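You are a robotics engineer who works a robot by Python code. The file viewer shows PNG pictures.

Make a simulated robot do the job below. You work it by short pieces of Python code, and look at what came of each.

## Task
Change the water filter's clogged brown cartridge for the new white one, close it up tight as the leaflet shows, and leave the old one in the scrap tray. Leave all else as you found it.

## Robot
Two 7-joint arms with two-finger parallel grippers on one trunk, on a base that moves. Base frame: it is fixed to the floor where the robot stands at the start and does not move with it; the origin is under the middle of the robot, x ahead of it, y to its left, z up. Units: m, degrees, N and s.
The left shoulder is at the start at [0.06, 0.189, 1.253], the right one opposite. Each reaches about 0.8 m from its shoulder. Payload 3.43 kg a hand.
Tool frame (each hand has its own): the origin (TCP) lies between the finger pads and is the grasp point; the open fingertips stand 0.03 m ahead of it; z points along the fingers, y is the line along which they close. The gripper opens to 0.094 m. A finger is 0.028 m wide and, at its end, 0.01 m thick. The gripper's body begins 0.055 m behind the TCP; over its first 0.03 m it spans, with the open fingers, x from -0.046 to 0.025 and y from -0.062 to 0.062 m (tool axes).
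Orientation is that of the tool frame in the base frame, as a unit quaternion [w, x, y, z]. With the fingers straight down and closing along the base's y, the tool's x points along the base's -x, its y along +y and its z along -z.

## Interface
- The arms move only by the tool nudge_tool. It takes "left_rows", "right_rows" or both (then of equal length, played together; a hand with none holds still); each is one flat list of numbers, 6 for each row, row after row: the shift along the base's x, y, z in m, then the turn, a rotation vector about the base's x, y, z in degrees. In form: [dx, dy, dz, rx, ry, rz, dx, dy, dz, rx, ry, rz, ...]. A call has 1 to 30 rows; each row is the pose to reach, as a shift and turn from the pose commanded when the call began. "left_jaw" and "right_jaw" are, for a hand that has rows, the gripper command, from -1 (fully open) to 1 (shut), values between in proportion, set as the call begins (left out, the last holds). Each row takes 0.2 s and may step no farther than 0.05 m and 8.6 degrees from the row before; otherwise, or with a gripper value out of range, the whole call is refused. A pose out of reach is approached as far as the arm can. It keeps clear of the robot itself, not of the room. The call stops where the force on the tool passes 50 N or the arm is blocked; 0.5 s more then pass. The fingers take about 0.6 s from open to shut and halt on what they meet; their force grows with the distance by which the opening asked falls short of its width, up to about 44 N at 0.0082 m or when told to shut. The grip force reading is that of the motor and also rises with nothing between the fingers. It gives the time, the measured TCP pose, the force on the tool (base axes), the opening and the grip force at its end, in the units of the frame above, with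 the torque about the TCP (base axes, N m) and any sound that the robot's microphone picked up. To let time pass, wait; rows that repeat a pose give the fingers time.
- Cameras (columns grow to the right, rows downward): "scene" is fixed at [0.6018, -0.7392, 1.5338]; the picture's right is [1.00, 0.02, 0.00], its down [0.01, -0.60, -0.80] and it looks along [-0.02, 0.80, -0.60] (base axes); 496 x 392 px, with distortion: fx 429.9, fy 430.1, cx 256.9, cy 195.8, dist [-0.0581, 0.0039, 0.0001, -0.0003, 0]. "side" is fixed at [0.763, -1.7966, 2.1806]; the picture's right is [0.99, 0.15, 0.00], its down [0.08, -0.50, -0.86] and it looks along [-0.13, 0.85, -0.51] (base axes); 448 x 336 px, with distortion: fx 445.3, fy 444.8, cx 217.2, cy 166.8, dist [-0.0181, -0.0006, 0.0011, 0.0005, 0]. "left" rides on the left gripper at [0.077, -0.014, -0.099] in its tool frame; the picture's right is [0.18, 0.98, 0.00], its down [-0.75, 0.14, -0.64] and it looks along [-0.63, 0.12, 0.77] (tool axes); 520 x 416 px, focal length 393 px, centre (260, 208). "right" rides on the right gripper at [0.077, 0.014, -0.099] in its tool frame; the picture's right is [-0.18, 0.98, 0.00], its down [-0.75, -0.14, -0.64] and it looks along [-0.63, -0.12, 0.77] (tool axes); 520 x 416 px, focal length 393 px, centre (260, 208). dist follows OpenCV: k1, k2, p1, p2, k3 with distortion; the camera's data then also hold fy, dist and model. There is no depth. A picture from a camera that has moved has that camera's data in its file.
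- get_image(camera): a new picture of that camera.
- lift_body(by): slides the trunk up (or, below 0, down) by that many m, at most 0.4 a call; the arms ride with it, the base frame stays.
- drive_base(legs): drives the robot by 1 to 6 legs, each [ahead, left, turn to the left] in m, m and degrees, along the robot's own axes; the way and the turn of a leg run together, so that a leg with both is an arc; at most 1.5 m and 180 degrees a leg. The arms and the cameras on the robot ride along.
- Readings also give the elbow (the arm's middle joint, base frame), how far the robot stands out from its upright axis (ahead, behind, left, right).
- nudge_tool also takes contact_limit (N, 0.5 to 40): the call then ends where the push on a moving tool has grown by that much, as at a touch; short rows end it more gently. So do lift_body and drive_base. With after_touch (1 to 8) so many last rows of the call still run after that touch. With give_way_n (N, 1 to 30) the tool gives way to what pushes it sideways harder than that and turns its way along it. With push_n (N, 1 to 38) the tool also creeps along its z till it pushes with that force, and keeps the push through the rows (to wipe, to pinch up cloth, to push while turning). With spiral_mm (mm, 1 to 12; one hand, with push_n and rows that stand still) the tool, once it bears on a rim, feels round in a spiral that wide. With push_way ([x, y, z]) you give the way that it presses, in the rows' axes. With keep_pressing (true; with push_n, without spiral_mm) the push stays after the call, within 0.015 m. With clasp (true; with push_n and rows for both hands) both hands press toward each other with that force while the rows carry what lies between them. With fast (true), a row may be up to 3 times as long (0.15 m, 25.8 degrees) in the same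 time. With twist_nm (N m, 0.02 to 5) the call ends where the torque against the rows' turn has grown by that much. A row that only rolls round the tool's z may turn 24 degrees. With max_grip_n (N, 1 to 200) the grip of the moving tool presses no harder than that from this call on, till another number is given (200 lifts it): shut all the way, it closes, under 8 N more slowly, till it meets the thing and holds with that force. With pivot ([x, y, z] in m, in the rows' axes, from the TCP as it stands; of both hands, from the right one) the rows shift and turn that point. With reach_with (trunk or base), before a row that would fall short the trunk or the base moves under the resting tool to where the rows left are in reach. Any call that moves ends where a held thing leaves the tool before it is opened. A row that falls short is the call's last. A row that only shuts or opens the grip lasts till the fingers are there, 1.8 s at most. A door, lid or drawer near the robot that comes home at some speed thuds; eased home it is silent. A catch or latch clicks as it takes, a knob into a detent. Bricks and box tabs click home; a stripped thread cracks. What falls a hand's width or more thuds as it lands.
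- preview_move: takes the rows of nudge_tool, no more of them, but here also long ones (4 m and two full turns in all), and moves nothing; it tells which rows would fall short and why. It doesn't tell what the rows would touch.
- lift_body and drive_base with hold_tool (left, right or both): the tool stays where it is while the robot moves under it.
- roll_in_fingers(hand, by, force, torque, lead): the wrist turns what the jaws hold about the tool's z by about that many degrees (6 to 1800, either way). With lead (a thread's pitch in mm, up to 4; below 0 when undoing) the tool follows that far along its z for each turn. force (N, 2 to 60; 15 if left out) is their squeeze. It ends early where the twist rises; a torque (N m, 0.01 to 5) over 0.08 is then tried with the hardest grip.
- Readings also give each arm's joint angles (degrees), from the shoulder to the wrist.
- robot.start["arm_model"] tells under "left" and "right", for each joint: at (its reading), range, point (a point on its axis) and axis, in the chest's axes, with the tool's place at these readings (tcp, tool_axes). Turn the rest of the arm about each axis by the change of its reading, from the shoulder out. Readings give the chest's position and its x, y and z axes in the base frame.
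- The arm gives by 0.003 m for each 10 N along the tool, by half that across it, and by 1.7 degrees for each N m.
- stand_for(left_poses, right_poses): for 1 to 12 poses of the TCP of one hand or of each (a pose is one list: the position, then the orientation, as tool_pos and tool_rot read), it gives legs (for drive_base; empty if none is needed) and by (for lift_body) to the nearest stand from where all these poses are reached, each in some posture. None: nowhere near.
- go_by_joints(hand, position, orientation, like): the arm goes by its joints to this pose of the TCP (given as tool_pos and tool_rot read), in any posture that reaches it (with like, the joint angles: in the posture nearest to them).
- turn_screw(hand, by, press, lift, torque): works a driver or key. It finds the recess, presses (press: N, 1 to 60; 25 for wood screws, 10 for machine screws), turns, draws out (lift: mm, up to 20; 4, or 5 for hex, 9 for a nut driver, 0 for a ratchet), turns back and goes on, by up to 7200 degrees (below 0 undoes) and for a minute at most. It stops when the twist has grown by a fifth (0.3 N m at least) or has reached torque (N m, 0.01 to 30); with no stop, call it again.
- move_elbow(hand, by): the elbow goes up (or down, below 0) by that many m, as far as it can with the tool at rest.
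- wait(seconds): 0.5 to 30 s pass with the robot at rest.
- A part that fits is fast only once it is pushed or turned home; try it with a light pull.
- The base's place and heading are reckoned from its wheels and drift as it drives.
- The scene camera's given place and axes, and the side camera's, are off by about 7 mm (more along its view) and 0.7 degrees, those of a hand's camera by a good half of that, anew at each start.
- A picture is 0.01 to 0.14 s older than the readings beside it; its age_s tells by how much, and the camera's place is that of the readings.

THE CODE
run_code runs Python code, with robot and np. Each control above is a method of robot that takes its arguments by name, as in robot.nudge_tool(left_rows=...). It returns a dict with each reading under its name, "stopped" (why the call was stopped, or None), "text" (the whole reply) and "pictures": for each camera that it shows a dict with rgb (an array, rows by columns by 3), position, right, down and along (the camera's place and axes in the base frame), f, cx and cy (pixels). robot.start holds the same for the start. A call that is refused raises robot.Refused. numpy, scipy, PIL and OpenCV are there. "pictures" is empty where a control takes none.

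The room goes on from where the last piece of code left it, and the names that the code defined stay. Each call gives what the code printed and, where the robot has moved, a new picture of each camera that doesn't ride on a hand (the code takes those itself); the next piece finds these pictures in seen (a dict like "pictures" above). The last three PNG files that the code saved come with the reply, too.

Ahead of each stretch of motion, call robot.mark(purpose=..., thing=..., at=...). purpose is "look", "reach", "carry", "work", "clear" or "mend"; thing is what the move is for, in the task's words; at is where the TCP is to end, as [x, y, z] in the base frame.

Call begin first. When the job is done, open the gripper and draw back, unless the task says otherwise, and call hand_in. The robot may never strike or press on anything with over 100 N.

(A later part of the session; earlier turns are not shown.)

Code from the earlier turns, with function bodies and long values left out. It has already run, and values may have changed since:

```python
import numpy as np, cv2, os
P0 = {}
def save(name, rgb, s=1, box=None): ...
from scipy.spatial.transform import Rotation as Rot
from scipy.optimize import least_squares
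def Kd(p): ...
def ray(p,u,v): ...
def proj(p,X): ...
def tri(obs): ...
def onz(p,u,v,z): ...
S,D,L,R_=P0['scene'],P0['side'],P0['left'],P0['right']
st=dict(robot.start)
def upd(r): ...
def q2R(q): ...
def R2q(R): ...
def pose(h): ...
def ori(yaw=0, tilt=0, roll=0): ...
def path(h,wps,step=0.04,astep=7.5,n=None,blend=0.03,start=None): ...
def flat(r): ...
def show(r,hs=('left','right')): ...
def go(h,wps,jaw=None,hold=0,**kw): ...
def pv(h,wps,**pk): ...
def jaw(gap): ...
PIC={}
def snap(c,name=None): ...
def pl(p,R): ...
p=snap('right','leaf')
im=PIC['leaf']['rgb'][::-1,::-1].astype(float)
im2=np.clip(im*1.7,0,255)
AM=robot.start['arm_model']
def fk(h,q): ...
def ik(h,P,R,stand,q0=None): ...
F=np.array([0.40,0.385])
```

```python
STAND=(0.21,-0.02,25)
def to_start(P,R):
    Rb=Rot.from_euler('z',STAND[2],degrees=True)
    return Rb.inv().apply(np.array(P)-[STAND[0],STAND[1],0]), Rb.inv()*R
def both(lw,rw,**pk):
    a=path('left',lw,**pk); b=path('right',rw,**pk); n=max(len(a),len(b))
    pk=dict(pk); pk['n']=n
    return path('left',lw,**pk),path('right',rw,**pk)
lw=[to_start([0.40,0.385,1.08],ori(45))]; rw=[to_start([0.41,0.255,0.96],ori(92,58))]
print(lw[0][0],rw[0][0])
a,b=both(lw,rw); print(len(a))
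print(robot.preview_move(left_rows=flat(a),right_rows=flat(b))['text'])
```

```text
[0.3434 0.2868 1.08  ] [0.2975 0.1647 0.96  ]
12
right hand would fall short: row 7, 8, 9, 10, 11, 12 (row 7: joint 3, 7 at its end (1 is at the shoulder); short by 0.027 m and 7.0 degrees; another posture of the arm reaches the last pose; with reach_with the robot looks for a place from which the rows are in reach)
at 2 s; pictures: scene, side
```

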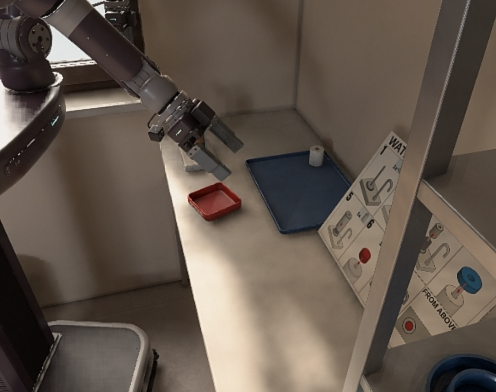

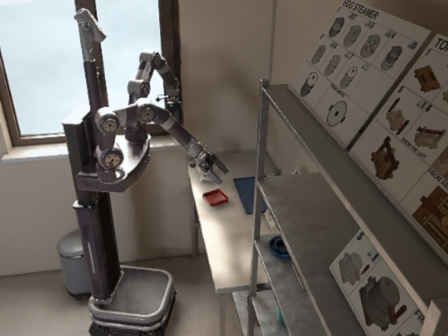

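```python
cz=st['chest position']; print(cz, st['robot x, y, heading'])
q1,e,pts=ik('right',rw[0][0],rw[0][1],(0,0,0,cz[2])); print(np.round(q1),e)
q0=np.array(st['right_joint angles'])
for s in np.linspace(0,1,9):
    p,Rm,pts=fk('right',q0+(q1-q0)*s); print(round(s,2),p+cz,Rm[:,2],'cam',p+cz+Rm@[0.077,0.014,-0.099],'wrist',pts[5]+cz)
pv('left',lw)
```

```text
[-0.0002, 0.0026, 1.2525] [0.0008, 0.0021, 0.1]
[-49.  35.  57.  93. -17. -63.  -2.] 0.0002974121177782951
0.0 [ 0.5175 -0.023   1.0986] [ 0.7208 -0.1196 -0.6827] cam [0.3968 0.0119 1.11  ] wrist [0.3698 0.0015 1.2386]
0.12 [0.4718 0.0142 1.0433] [ 0.563   0.0235 -0.8261] cam [0.3517 0.0215 1.0815] wrist [0.3564 0.0094 1.2127]
0.25 [0.4238 0.0508 1.0035] [ 0.4028  0.1736 -0.8987] cam [0.3129 0.0292 1.0598] wrist [0.3412 0.0153 1.1878]
0.38 [0.3793 0.0853 0.9779] [ 0.2671  0.3229 -0.908 ] cam [0.2815 0.0361 1.0407] wrist [0.3246 0.0192 1.1641]
0.5 [0.3427 0.116  0.9637] [ 0.1754  0.4636 -0.8685] cam [0.2575 0.0431 1.0216] wrist [0.3067 0.021  1.1418]
0.62 [0.3165 0.141  0.9575] [ 0.1386  0.5871 -0.7975] cam [0.2407 0.0503 1.0016] wrist [0.288  0.0207 1.121 ]
0.75 [0.3011 0.1587 0.956 ] [ 0.158   0.6853 -0.7109] cam [0.2313 0.0567 0.9814] wrist [0.2686 0.0182 1.1018]
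0.88 [0.2955 0.1677 0.9572] [ 0.2266  0.7512 -0.62  ] cam [0.2297 0.0602 0.9625] wrist [0.249  0.0138 1.0843]
1.0 [0.2973 0.1673 0.96  ] [ 0.3314  0.7806 -0.5299] cam [0.2356 0.0579 0.9472] wrist [0.2293 0.0073 1.0686]
every row is in reach
at 2 s; pictures: scene, side
```

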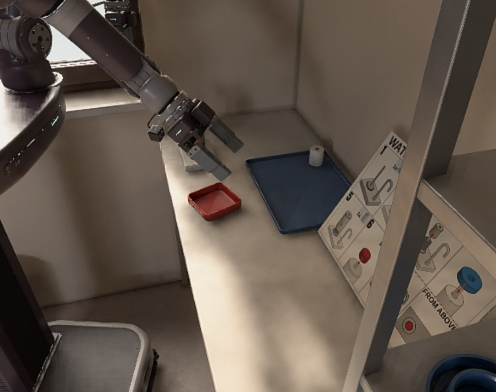

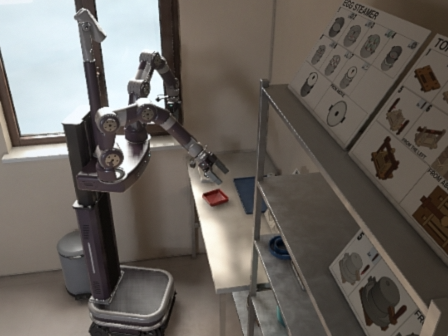

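```python
print('chest front',onz(S,65,100,1.17),onz(S,65,100,1.20))
Rr=ori(100,58)
rw=[to_start(np.array([0.40,0.385,0.885])-0.13*Rr.apply([0,0,1]),Rr)]
q1,e,pts=ik('right',rw[0][0],rw[0][1],(0,0,0,cz[2])); print(np.round(q1),e,pts)
wps=[]
for s in np.linspace(0,1,9)[1:-1]:
    p,Rm,pts=fk('right',q0+(q1-q0)*s); wps.append((p+cz,Rot.from_matrix(Rm)))
wps.append(rw[0])
a,b=both(lw,wps); print(len(a))
print(robot.preview_move(left_rows=flat(a),right_rows=flat(b))['text'])
```

```text
chest front [0.1974 0.0554 1.17  ] [ 0.2307 -0.0101  1.2   ]
[-44.  42.  49.  90. -31. -59.  -1.] 0.00026879759064844084 [[ 0.0592 -0.1906  1.1526]
 [ 0.0591 -0.1908  1.2526]
 [ 0.1354 -0.1174  1.371 ]
 [ 0.2493 -0.0077  1.3336]
 [ 0.2728  0.0151  1.2463]
 [ 0.2698  0.0123  1.0625]
 [ 0.2851  0.0697  1.0254]]
16
every row is in reach
at 2 s; pictures: scene, side
```

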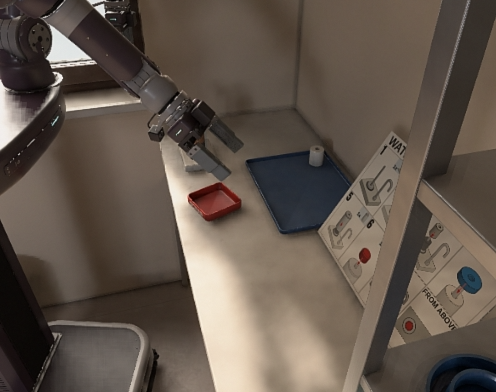

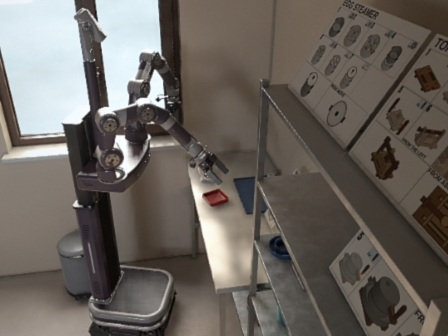

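```python
robot.mark(purpose='reach',thing='water filter',at=[0.40,0.385,1.08])
r=upd(robot.nudge_tool(left_rows=flat(a),right_rows=flat(b))); show(r)
if r['stopped'] is None:
    snap('left','L_a'); snap('right','R_a')
    th=np.radians(25); s_,c_=np.sin(th)/th,(1-np.cos(th))/th
    leg=np.linalg.solve([[s_,-c_],[c_,s_]],[0.21,-0.02]); print(leg)
    r=upd(robot.drive_base(legs=[[float(leg[0]),float(leg[1]),25.0]])); show(r); print(r['robot x, y, heading'])
    snap('left','L_b'); snap('right','R_b')
    save('a.png',PIC['L_b']['rgb'],2); save('b.png',PIC['R_b']['rgb'][::-1,::-1],2); save('c.png',PIC['R_a']['rgb'][::-1,::-1],2)
```

```text
t 6.5 stopped: None
left [0.343, 0.2866, 1.0817] [0.001, -0.172, 0.985, 0.001] F [-0.7, -0.6, 0.3] M [0.01, 0.01, 0.0] gap 0.094 grip 0.2 q [18.8, 13.9, 19.6, 122.1, -0.4, 24.3, 1.5]
right [0.3156, 0.1803, 0.9574] [0.386, -0.53, 0.696, 0.293] F [0.3, -0.1, -0.2] M [0.02, -0.01, 0.0] gap 0.0943 grip 0.0 q [-44.1, 15.7, 96.3, 50.8, -38.5, -43.8, 12.5]
  > left joints allow a turn about the tool's z of: [170.0, -170.0]
  > right joints allow a turn about the tool's z of: [170.0, -180.0]
[ 0.2023 -0.0655]
t 8.7 stopped: None
left [0.4051, 0.3859, 1.081] [-0.001, -0.381, 0.924, 0.001] F [0.0, -0.6, -0.2] M [-0.03, 0.02, -0.01] gap 0.094 grip 0.1 q [18.8, 13.9, 19.6, 122.1, -0.4, 24.2, 1.4]
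right [0.4231, 0.279, 0.9541] [-0.312, 0.668, -0.565, -0.371] F [0.2, -0.8, 0.1] M [0.01, -0.03, 0.05] gap 0.0943 grip 0.1 q [-44.1, 15.8, 96.2, 50.8, -38.6, -43.8, 12.6]
[0.2165, -0.0214, 24.9]
at 9 s; pictures: scene, side, a.png, b.png, c.png
```

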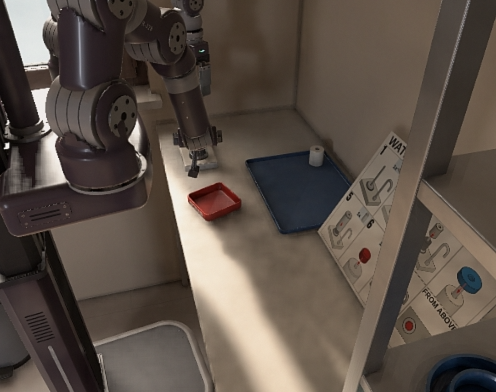

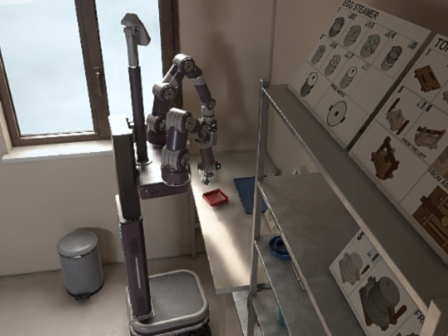

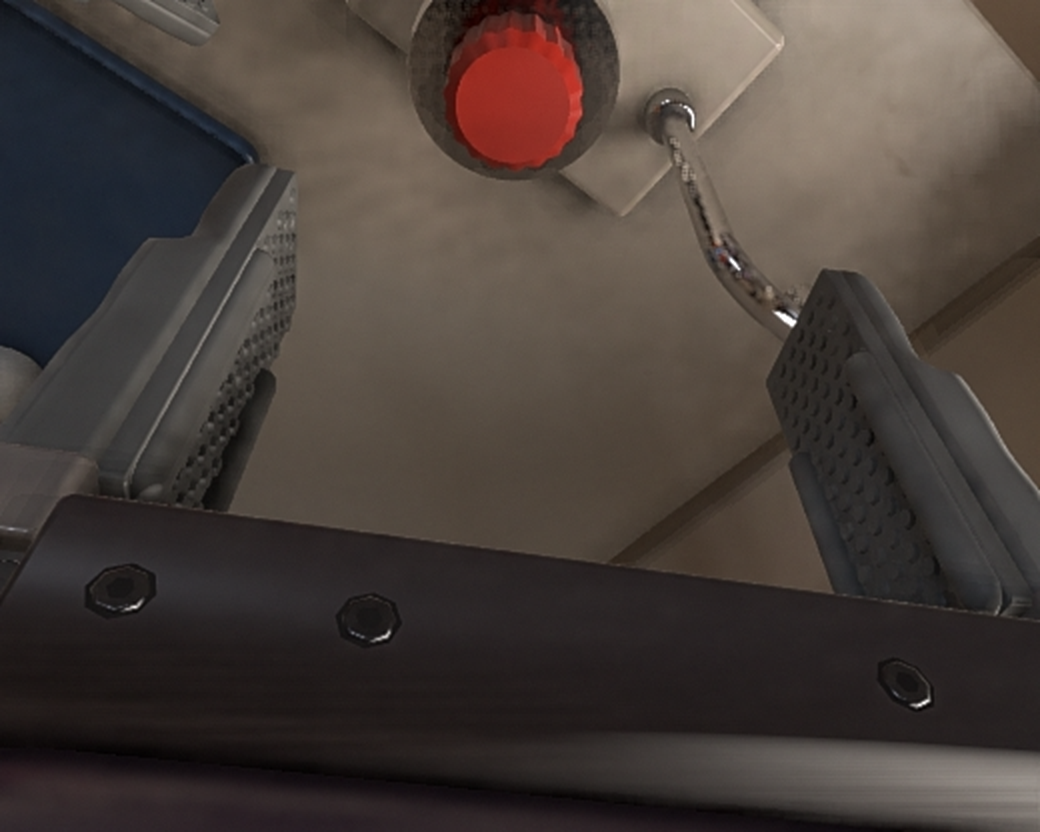

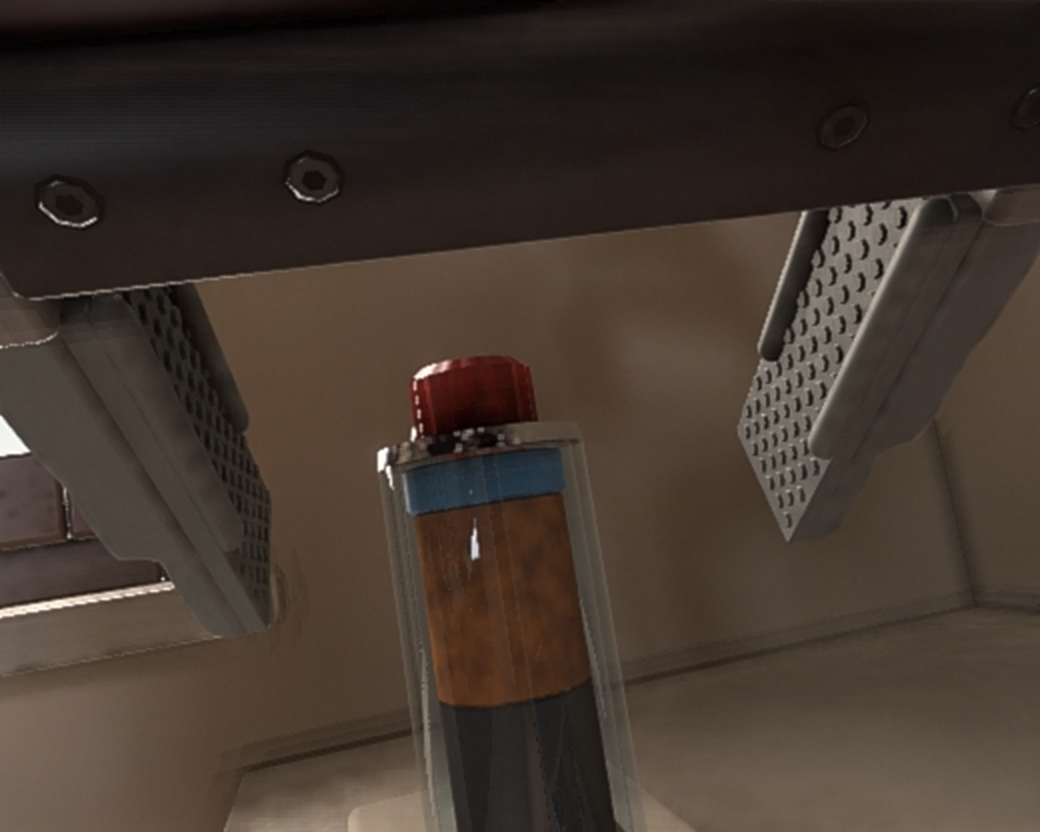

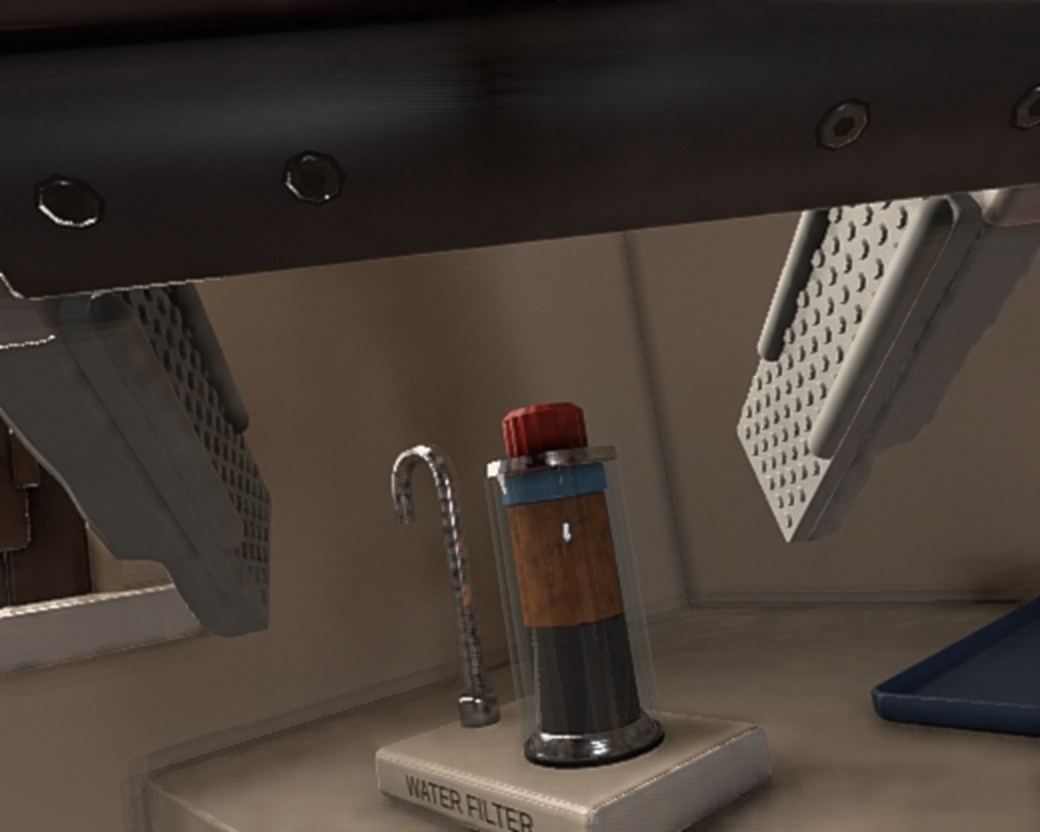

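```python
def cam_in_tool(p,h):
    P,R=pose(h); Ri=R.inv()
    return Ri.apply(p['position']-P), Ri.apply(p['right']),Ri.apply(p['down']),Ri.apply(p['along'])
for h,n in (('left','L_b'),('right','R_b')):
    p=PIC[n]; print(h,cam_in_tool(p,h))
    P,R=pose(h)
    g=st[h+'_finger_gap']/2
    for x in (0.014,-0.014):
        for y in (g,-g):
            print(x,y,proj(p,P+R.apply([x,y,0.03]))[0])
def crop_grid(rgb,box,s,gain=1.0,pts=(),step=10):
    im=np.clip(rgb.astype(float)*gain,0,255).astype(np.uint8)
    x0,y0,x1,y1=box
    c=cv2.resize(im[y0:y1,x0:x1],None,fx=s,fy=s,interpolation=cv2.INTER_CUBIC)
    for x in range((x0+step-1)//step*step,x1,step):
        X=int((x-x0+0.5)*s); cv2.line(c,(X,0),(X,6),(255,255,0),1); cv2.putText(c,str(x),(X-12,18),0,0.38,(255,255,0),1)
    for y in range((y0+step-1)//step*step,y1,step):
        Y=int((y-y0+0.5)*s); cv2.line(c,(0,Y),(6,Y),(255,255,0),1); cv2.putText(c,str(y),(8,Y+4),0,0.38,(255,255,0),1)
    for u,v in pts:
        cv2.circle(c,(int((u-x0+0.5)*s),int((v-y0+0.5)*s)),1,(0,255,0),-1)
    return c
def side_by(*ims):
    H=max(i.shape[0] for i in ims)
    return np.hstack([np.pad(i,((0,H-i.shape[0]),(0,6),(0,0))) for i in ims])
save('a.png',side_by(crop_grid(PIC['L_b']['rgb'],(95,70,165,200),7,1.6),crop_grid(PIC['L_b']['rgb'],(370,120,460,250),7,1.6)))
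save('b.png',side_by(crop_grid(PIC['R_b']['rgb'],(85,130,165,260),7,1.6),crop_grid(PIC['R_b']['rgb'],(370,85,440,215),7,1.6)))
```

```text
left (array([ 0.0783, -0.0145, -0.0999]), array([ 0.184 ,  0.9829, -0.0005]), array([-0.7521,  0.1405, -0.6439]), array([-0.6327,  0.119 ,  0.7651]))
0.014 0.047 [389.2922 137.1853]
0.014 -0.047 [133.517   93.2918]
-0.014 0.047 [363.1607 194.8785]
-0.014 -0.047 [134.9291 160.2292]
right (array([ 0.0754,  0.0151, -0.0992]), array([-0.1851,  0.9827,  0.0013]), array([-0.754 , -0.1413, -0.6415]), array([-0.6302, -0.1196,  0.7672]))
0.014 0.04715 [385.9917  87.5687]
0.014 -0.04715 [125.7384 132.9307]
-0.014 0.04715 [384.754  156.2515]
-0.014 -0.04715 [152.7695 191.9457]
at 9 s; pictures: a.png, b.png
```

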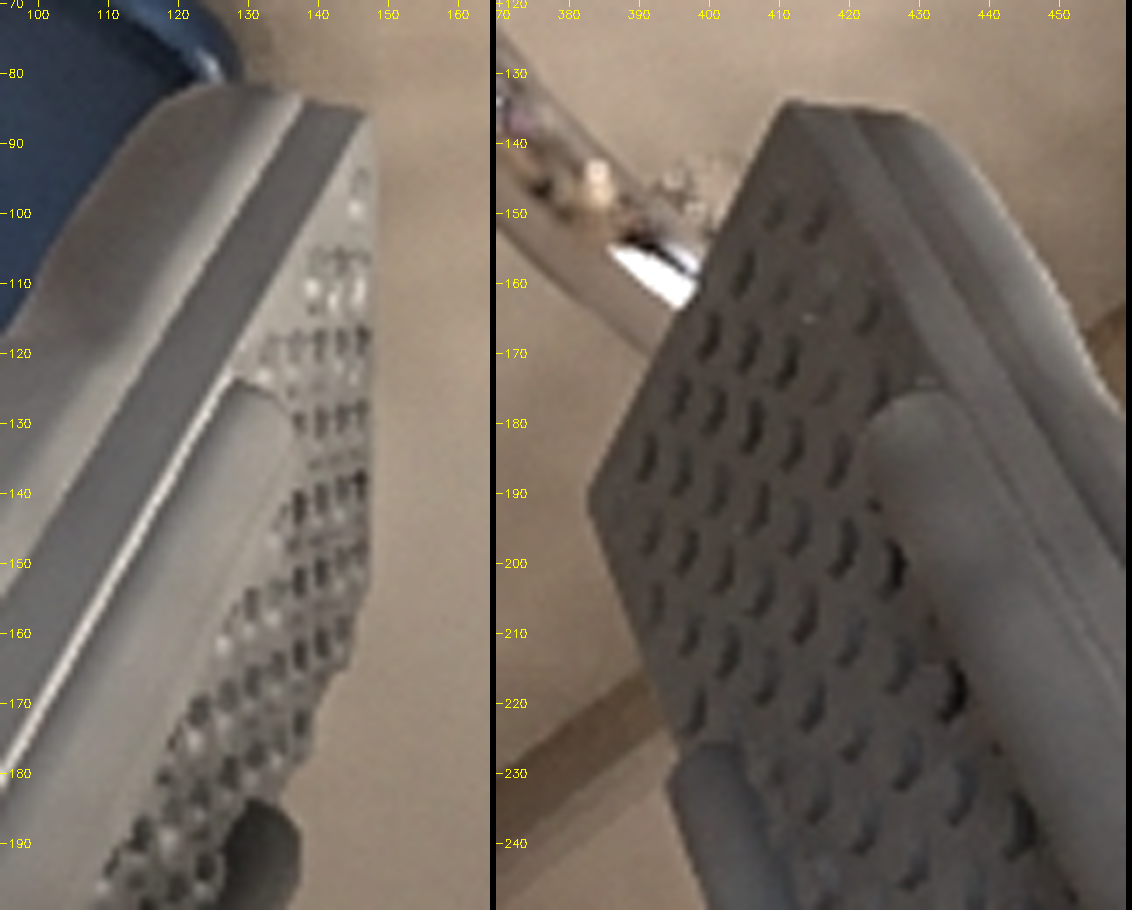

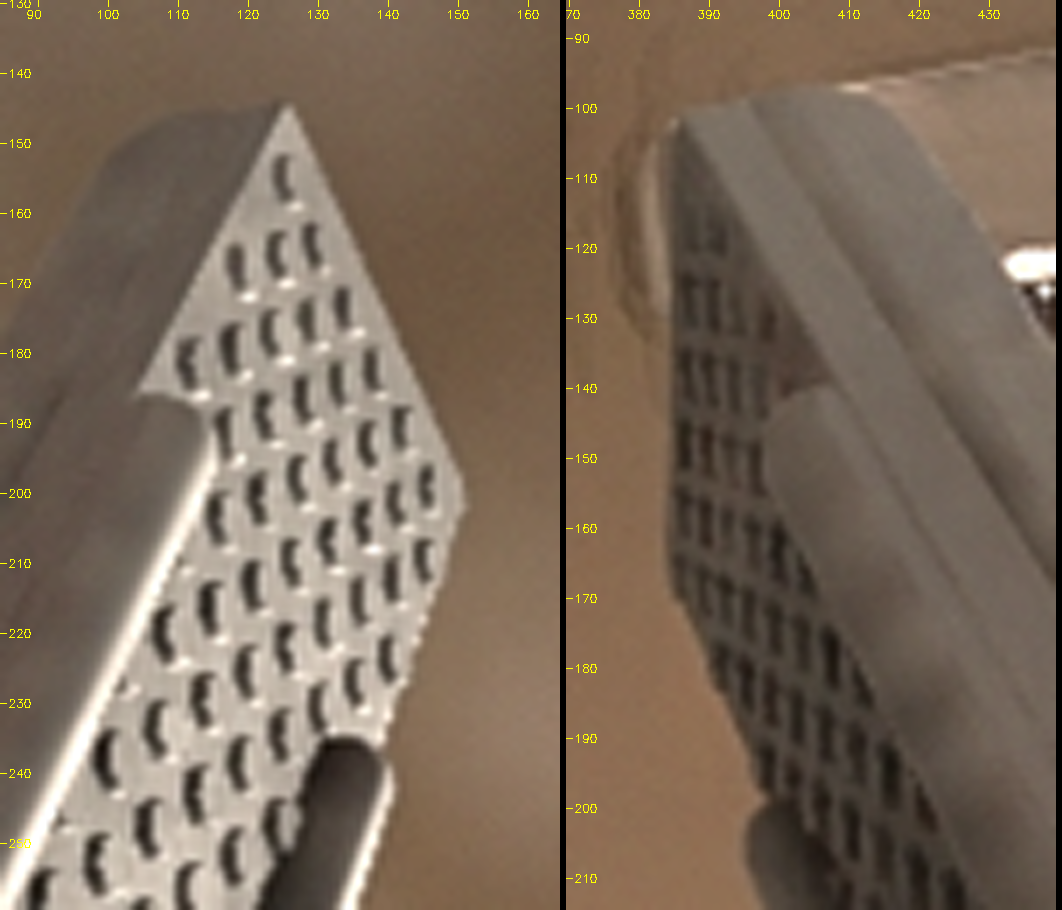

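```python
lr=PIC['L_b']['rgb']; rr=PIC['R_b']['rgb']
def sc(rgb,u,v): return crop_grid(rgb,(max(u-24,0),v-20,u+24,v+20),7,2.5)
save('a.png',side_by(sc(P0['left']['rgb'],60,295),sc(P0['left']['rgb'],184,310),sc(P0['left']['rgb'],453,342)))
save('b.png',side_by(sc(P0['right']['rgb'],486,315),sc(P0['right']['rgb'],363,327),sc(P0['right']['rgb'],98,353),sc(P0['right']['rgb'],3,360)))
print(robot.get_image(camera='left')['text'])
```

```text
taken
at 9 s; pictures: a.png, b.png
```

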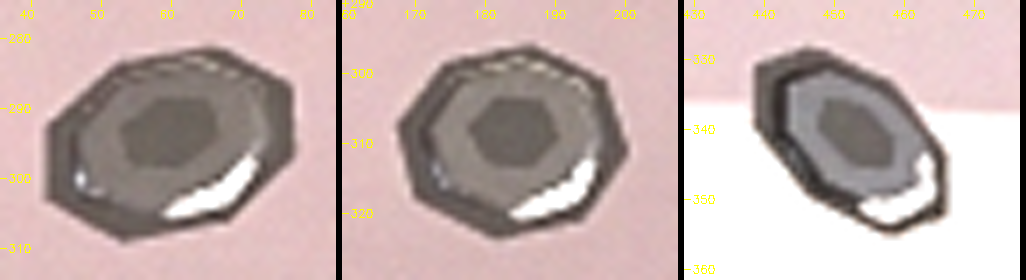

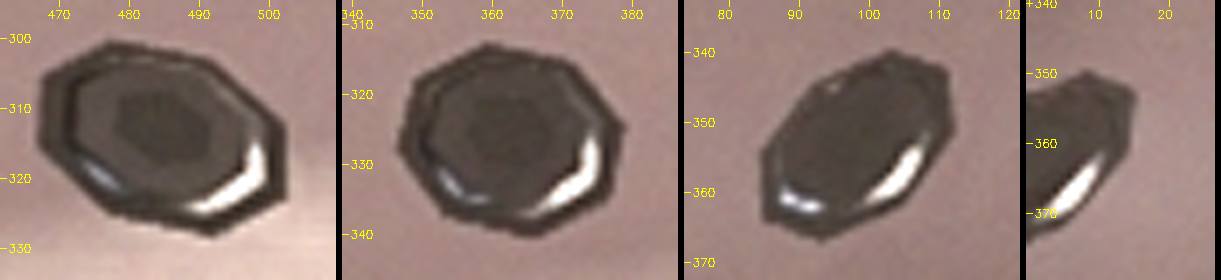

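```python
NOM={}
for h,sg in (('left',1),('right',-1)):
    M=np.array([[sg*0.1845,0.9828,0],[-0.7535,sg*0.1412,-0.6425],[-0.6312,sg*0.1188,0.7665]])
    NOM[h]=(np.array([0.077,-sg*0.014,-0.099]),Rot.from_matrix(M.T))
def camT(h,x):
    p,R=NOM[h]; return p+x[:3], Rot.from_rotvec(x[3:6])*R
def projT(h,x,X):
    p,R=camT(h,x); c=R.inv().apply(np.atleast_2d(X)-p); return np.c_[260+392.7*c[:,0]/c[:,2],208+392.7*c[:,1]/c[:,2]]
OBS={'left':dict(c=[((1,1),(411.2,133.7)),((1,-1),(148.2,85.2)),((-1,1),(382.4,191.0)),((-1,-1),(147.3,153.5))],s=[(('b',-1),(59.8,293.5)),(('a',-1),(184.0,308.3)),(('a',1),(453.0,340.6))],
       r=[(-1,(135.5,183.8)),(1,(400.5,225.5))]),
     'right':dict(c=[((1,1),(384.5,101.3)),((1,-1),(125.8,144.2)),((-1,1),(383.7,167.5)),((-1,-1),(151.2,201.0))],s=[(('b',1),(484.8,312.8)),(('a',1),(362.7,325.2)),(('a',-1),(98.7,352.0))],
       r=[(-1,(134,234.6)),(1,(399.5,198.7))])}
def res_tool(x):
    out=[]; xs,zs,a,b,w,g,zt_=x[12:19]
    for i,h in enumerate(('left','right')):
        xc=x[6*i:6*i+6]
        for (sx,sy),uv in OBS[h]['c']: out+=list((projT(h,xc,[sx*w,sy*g,zt_])[0]-uv)/0.7)
        for (k,sy),uv in OBS[h]['s']: out+=list((projT(h,xc,[xs,sy*(a if k=='a' else b),zs])[0]-uv)/0.4)
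        out+=list(xc[:3]/0.004)+list(xc[3:]/np.radians(0.4))
    out+=[(w-0.014)/0.0005,(g-0.047)/0.0004,(zt_-0.03)/0.0005,(xs-0.025)/0.005]
    return np.array(out)
x0=np.r_[np.zeros(12),0.025,-0.065,0.02,0.04,0.014,0.047,0.03]
s=least_squares(res_tool,x0,x_scale=0.001); XT=s.x
print(s.x[:3]*1000,np.degrees(s.x[3:6]),s.x[6:9]*1000,np.degrees(s.x[9:12]),s.x[12:]); print(np.round(s.fun,1))
CAL={'left':XT[:6].copy(),'right':XT[6:12].copy()}
def fix(p,h):
    # the tool pose that the picture's camera data stand for, with the fitted mounting
    Rc=Rot.from_matrix(np.array([p['right'],p['down'],p['along']]).T)
    Rt=Rc*NOM[h][1].inv(); Pt=np.array(p['position'])-Rt.apply(NOM[h][0])
    pc,Rk=camT(h,CAL[h]); M=(Rt*Rk).as_matrix()
    q=dict(p); q.update(position=Pt+Rt.apply(pc),right=M[:,0],down=M[:,1],along=M[:,2],tool=(Pt,Rt)); return q
for n,h in (('L_b','left'),('R_b','right')): print(fix(PIC[n],h)['tool'][0],pose(h)[0])
save('a.png',crop_grid(lr,(190,0,400,120),6,1.3))
save('b.png',crop_grid(rr,(190,0,345,250),5,1.8))
save('c.png',crop_grid(PIC['R_a']['rgb'],(125,0,345,225),5,1.8))
```

```text
[-2.8467 -5.4088  1.898 ] [ 0.421  -0.4941 -0.2521] [0.6871 1.3911 1.5095] [-0.026   0.5533 -0.3159] [ 0.024  -0.0626  0.0215  0.0392  0.0137  0.0472  0.0299]
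[-0.1 -0.4  0.2  0.3 -0.5  0.7  0.7 -0.2 -0.4  0.1  0.3  0.2 -0.  -0.4
 -0.7 -1.4  0.5  1.1 -1.2 -0.6  0.8  0.  -0.5  0.  -0.1 -0.6  0.3  0.1
 -0.4 -0.   0.4 -0.  -0.1  0.1  0.2  0.3  0.4 -0.1  1.4 -0.8 -0.7  0.4
 -0.1 -0.2]
[0.4046 0.3848 1.082 ] [0.4051 0.3859 1.081 ]
[0.422  0.2795 0.9554] [0.4231 0.279  0.9541]
at 9 s; pictures: a.png, b.png, c.png
```

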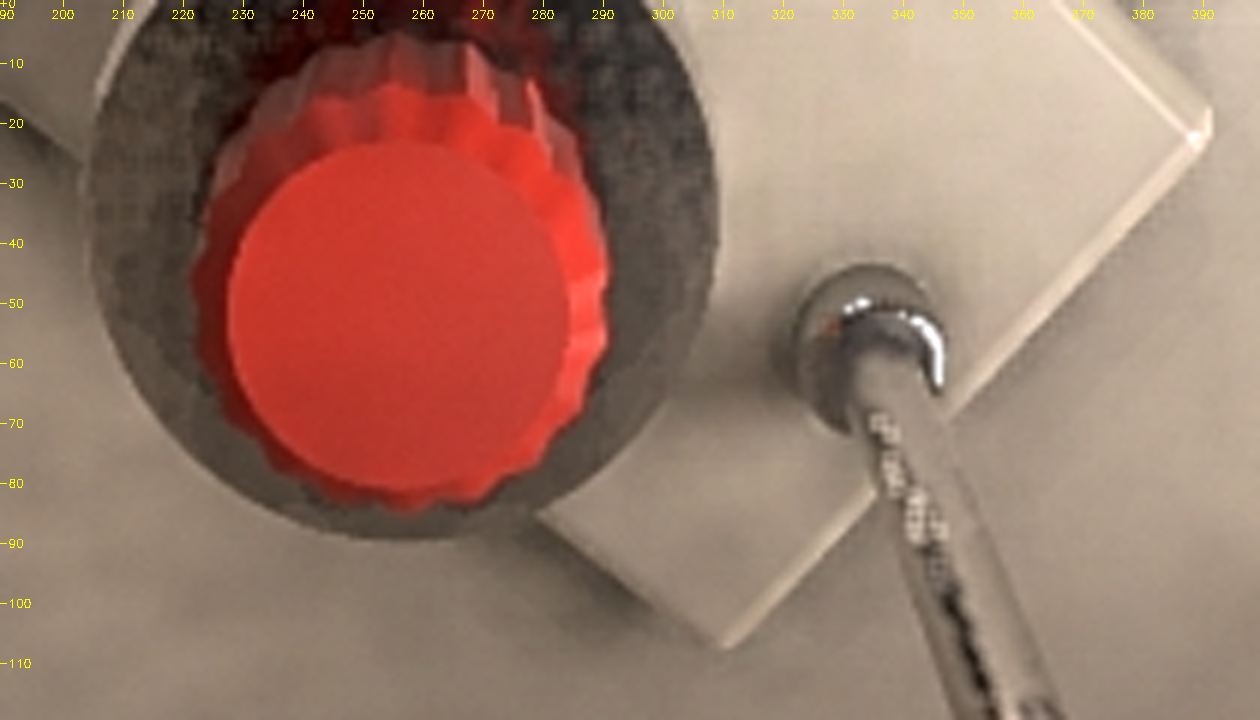

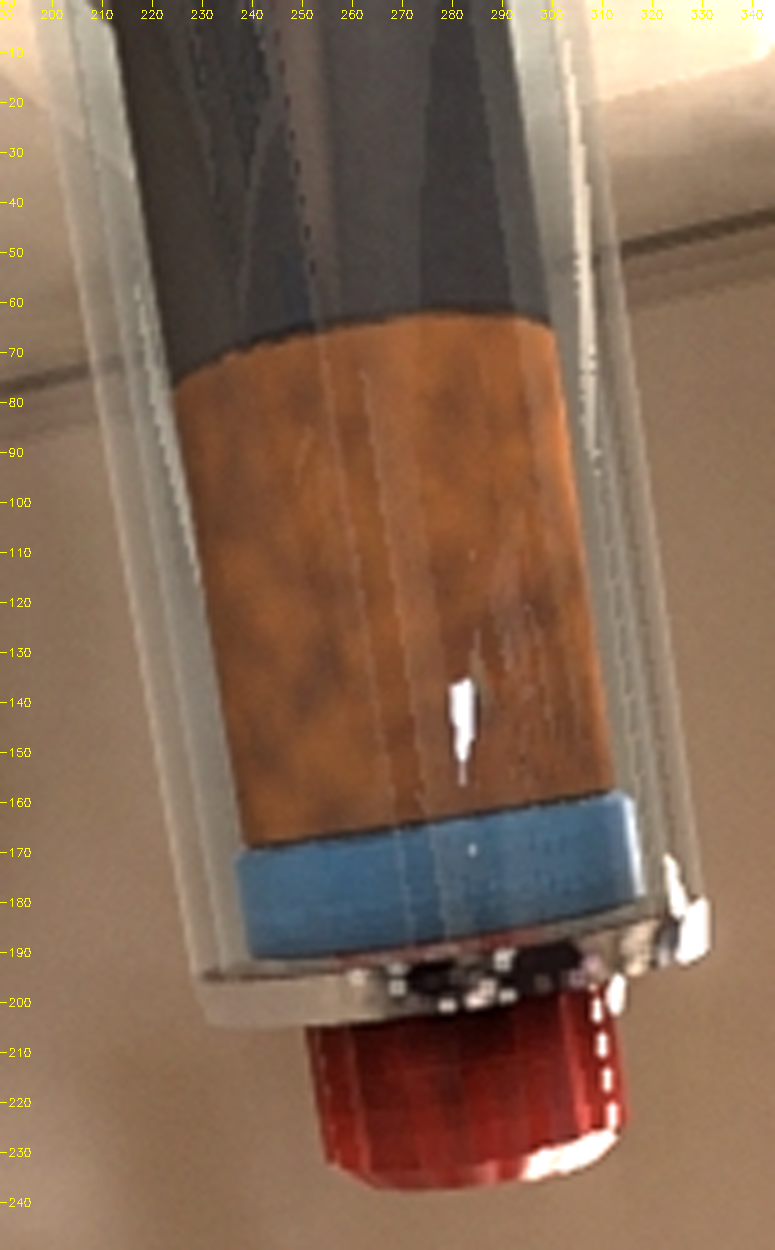

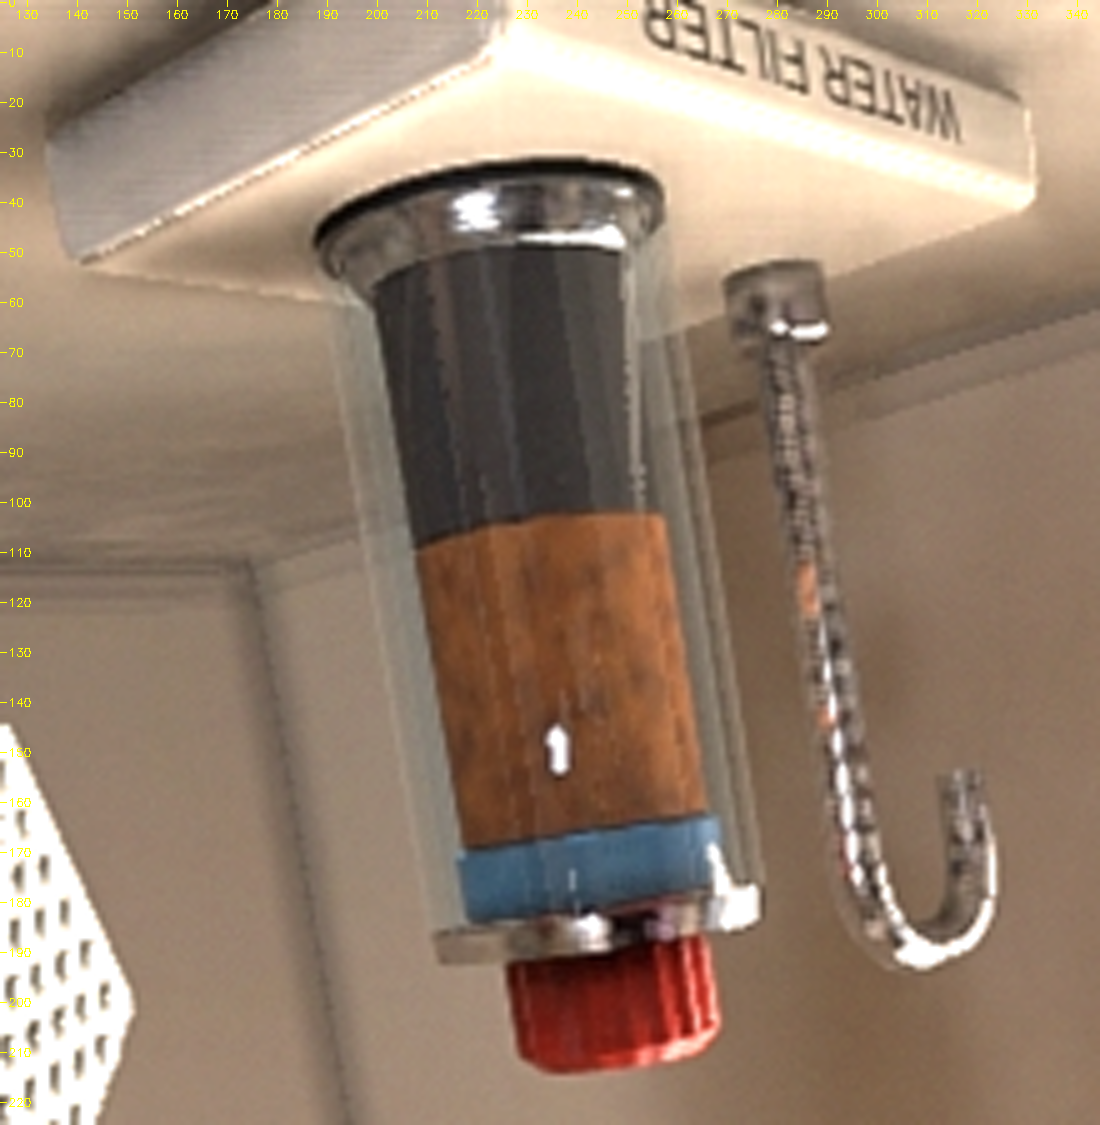

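```python
def sil(p,u,v,c):
    o,r=ray(p,u,v); d=r[:2]/np.linalg.norm(r[:2]); w=np.array(c[:2])-o[:2]
    t=(w@d)/np.linalg.norm(r[:2])
    return abs(d[0]*w[1]-d[1]*w[0]), o[2]+t*r[2]
def front_z(p,u,v,c,rad):
    o,r=ray(p,u,v); w=o[:2]-np.array(c[:2]); a=r[:2]@r[:2]; b=2*w@r[:2]; cc=w@w-rad**2
    t=(-b-np.sqrt(max(b*b-4*a*cc,0)))/(2*a); return o[2]+t*r[2]
def circ(c,rad,z,n=72):
    t=np.linspace(0,2*np.pi,n,endpoint=False); return np.c_[c[0]+rad*np.cos(t),c[1]+rad*np.sin(t),np.full(n,z)]
def ext(p,c,rad,z):
    uv=proj(p,circ(c,rad,z,360)); return np.array([uv[:,0].min(),uv[:,0].max(),uv[:,1].min(),uv[:,1].max()])
Lb=fix(PIC['L_b'],'left'); Rb_=fix(PIC['R_b'],'right')
def f(x):
    c=x[:2]; rk,zk,rl,zl,rK=x[2:]
    o=list(ext(Lb,c,rk,zk)-[227.3,284.5,23.2,81.0])
    o+=list(ext(Lb,c,rl,zl)[[0,1,3]]-[203.5,309.3,89.5])
    for u,v in [(231,204),(331.5,190)]:
        d,z=sil(Rb_,u,v,c); o+=[(d-rl)*1700,(z-zl)*1000]
    for u,v in [(250.5,206),(255,231),(312.8,200),(315.2,222)]: o.append((sil(Rb_,u,v,c)[0]-rK)*1700)
    o.append((front_z(Rb_,283,236.7,c,rk)-zk)*1700)
    return o
s=least_squares(f,[0.40,0.385,0.012,0.97,0.024,0.95,0.014],x_scale=0.001); print(s.x,np.round(s.fun,1))
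C=s.x[:2].copy()
for n,pts in dict(brown=[(224.3,77),(238.6,168.5),(300.2,65),(312.4,157.5)],blue=[(236.3,171),(239.5,189),(316,160),(318.5,179)],lid=[(229,195),(331,180)],glass=[(196,10),(212,105),(308,10),(320,105)]).items():
    print(n,[np.round(sil(Rb_,u,v,C),4) for u,v in pts])
print('brown bottom',front_z(Rb_,262,64,C,0.017),'blue bottom',front_z(Rb_,277,163.7,C,0.018),'blue top',front_z(Rb_,279,188,C,0.018),'lid top',front_z(Rb_,281,202,C,0.023))
Ra=fix(PIC['R_a'],'right')
print([np.round(sil(Ra,u,v,C),4) for u,v in [(207.8,109.5),(257.3,102.5),(217.5,169),(265.5,161.5),(187.5,49),(257.5,41),(199,57),(250,50)]])
print('spout top',tri([(Ra,309,192),(Lb,385,150)]),'foot',tri([(Ra,280,59),(Lb,335,56)]),'slab corner',tri([(Ra,330,39),(Lb,389,22)]))
```

```text
[0.405  0.3718 0.0138 0.9838 0.028  0.963  0.0172] [ 2.   1.4 -2.1 -2.1  1.2  2.  -0.9 -1.8 -0.6  1.8  0.  -1.3 -1.8  1.9
  1.2 -1.8]
brown [array([0.0194, 0.8946]), array([0.0197, 0.9438]), array([0.0216, 0.895 ]), array([0.0213, 0.9441])]
blue [array([0.0211, 0.945 ]), array([0.021, 0.955]), array([0.023 , 0.9457]), array([0.0229, 0.9561])]
lid [array([0.0272, 0.9573]), array([0.0295, 0.9576])]
glass [array([0.0285, 0.8594]), array([0.0283, 0.9082]), array([0.0293, 0.869 ]), array([0.029 , 0.9173])]
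brown bottom 0.8947254470797151 blue bottom 0.9442420440314918 blue top 0.9565771824707401 lid top 0.9632737851797695
[array([0.0163, 0.8933]), array([0.0252, 0.8936]), array([0.0163, 0.9428]), array([0.0247, 0.9427]), array([0.0246, 0.8439]), array([0.0326, 0.8456]), array([0.0165, 0.851 ]), array([0.0255, 0.8514])]
spout top (array([0.3727, 0.4628, 0.9806]), [0.0032848553712248774, 0.003284855371224711]) foot (array([0.379 , 0.4493, 0.847 ]), [0.0022470031179140535, 0.0022470031179140136]) slab corner (array([0.3301, 0.4526, 0.8393]), [0.0028565174893884168, 0.002856517489388445])
at 9 s; pictures: none, as the robot has not moved
```

```python
CMD={}
for n,h in (('L_b','left'),('R_b','right')):
    Pt,Rt=fix(PIC[n],h)['tool']; CMD[h]=((Pt+pose(h)[0])/2,Rt)
def rows_for(h,wps,**pk): return path(h,wps,start=CMD[h],**pk)
def resync(h): CMD[h]=pose(h)
def mv(left=None,right=None,lj=None,rj=None,hold=0,preview=False,quiet=False,**kw):
    pk={k:kw.pop(k) for k in ('step','astep','n','blend') if k in kw}
    W={h:w for h,w in (('left',left),('right',right)) if w is not None}
    n=pk.pop('n',None) or max(len(rows_for(h,w,**pk)) for h,w in W.items())
    RW={h:rows_for(h,w,n=n,**pk) for h,w in W.items()}
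    if hold: RW={h:np.vstack([r]+[r[-1:]]*hold) for h,r in RW.items()}
    a={h+'_rows':flat(r) for h,r in RW.items()}
    if preview: print(n,'rows:',robot.preview_move(**a)['text']); return
    if lj is not None: a['left_jaw']=lj
    if rj is not None: a['right_jaw']=rj
    r=upd(robot.nudge_tool(**a,**kw))
    for h,rw in RW.items():
        if r['stopped'] is None and 'push_n' not in kw and 'give_way_n' not in kw:
            CMD[h]=(CMD[h][0]+rw[-1,:3],Rot.from_rotvec(rw[-1,3:],degrees=True)*CMD[h][1])
        else: resync(h)
    show(r,tuple(W))
    for h in W: print('  cmd',h,CMD[h][0],'read-cmd mm',np.round((pose(h)[0]-CMD[h][0])*1000,1))
    return r
def at_cmd(p,h,PR=None):
    # the picture's camera placed by the commanded tool pose (free of the readings' noise)
    Pt,Rt=CMD[h] if PR is None else PR
    pc,Rk=camT(h,CAL[h]); M=(Rt*Rk).as_matrix()
    q=dict(p); q.update(position=Pt+Rt.apply(pc),right=M[:,0],down=M[:,1],along=M[:,2],tool=(Pt.copy(),Rt)); return q
CP={}
def look(h,name):
    p=snap(h,name); CP[name]=at_cmd(p,h); print(name,'camera-implied tool minus cmd mm',np.round((fix(p,h)['tool'][0]-CMD[h][0])*1000,1)); return CP[name]
CP['L_b']=at_cmd(PIC['L_b'],'left'); CP['R_b']=at_cmd(PIC['R_b'],'right')
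RH=ori(100,62); dH=np.array([np.cos(np.radians(100)),np.sin(np.radians(100)),0])
PH=np.array([*C,0.893])-0.013*dH
lw=[([*C,1.028],ori(45))]; rw=[(PH-0.05*dH+[0,0,0.012],RH),(PH-0.012*dH,RH)]
mv(lw,rw,preview=True,step=0.03)
robot.mark(purpose='reach',thing='filter housing and red knob',at=[float(v) for v in PH])
r=mv(lw,rw,lj=jaw(0.06),step=0.03)
look('left','L_c'); look('right','R_c')
save('a.png',crop_grid(PIC['L_c']['rgb'],(130,0,400,230),4,1.3))
save('b.png',crop_grid(PIC['R_c']['rgb'],(60,0,460,330),3,1.8,step=20))
```

```text
5 rows: every row is in reach
t 10.1 stopped: None
left [0.4038, 0.371, 1.0285] [-0.001, -0.381, 0.924, 0.0] F [0.2, -0.1, -0.2] M [0.01, 0.02, 0.0] gap 0.0599 grip 0.3 q [16.7, 19.7, 24.3, 121.9, -0.7, 14.1, 3.9]
right [0.4093, 0.3468, 0.8934] [-0.332, 0.656, -0.552, -0.394] F [0.4, 0.3, 0.4] M [-0.02, 0.02, 0.02] gap 0.0943 grip 0.1 q [-49.4, 47.0, 78.4, 36.1, -32.0, -45.9, 10.9]
  > left joints allow a turn about the tool's z of: [170.0, -170.0]
  > right joints allow a turn about the tool's z of: [170.0, -190.0]
  cmd left [0.405  0.3718 1.028 ] read-cmd mm [-1.2 -0.8  0.5]
  cmd right [0.4093 0.3472 0.893 ] read-cmd mm [-0.  -0.4  0.4]
L_c camera-implied tool minus cmd mm [-1.6 -0.2 -0.1]
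R_c camera-implied tool minus cmd mm [-0.9 -1.5  1.3]
at 10 s; pictures: scene, side, a.png, b.png
```

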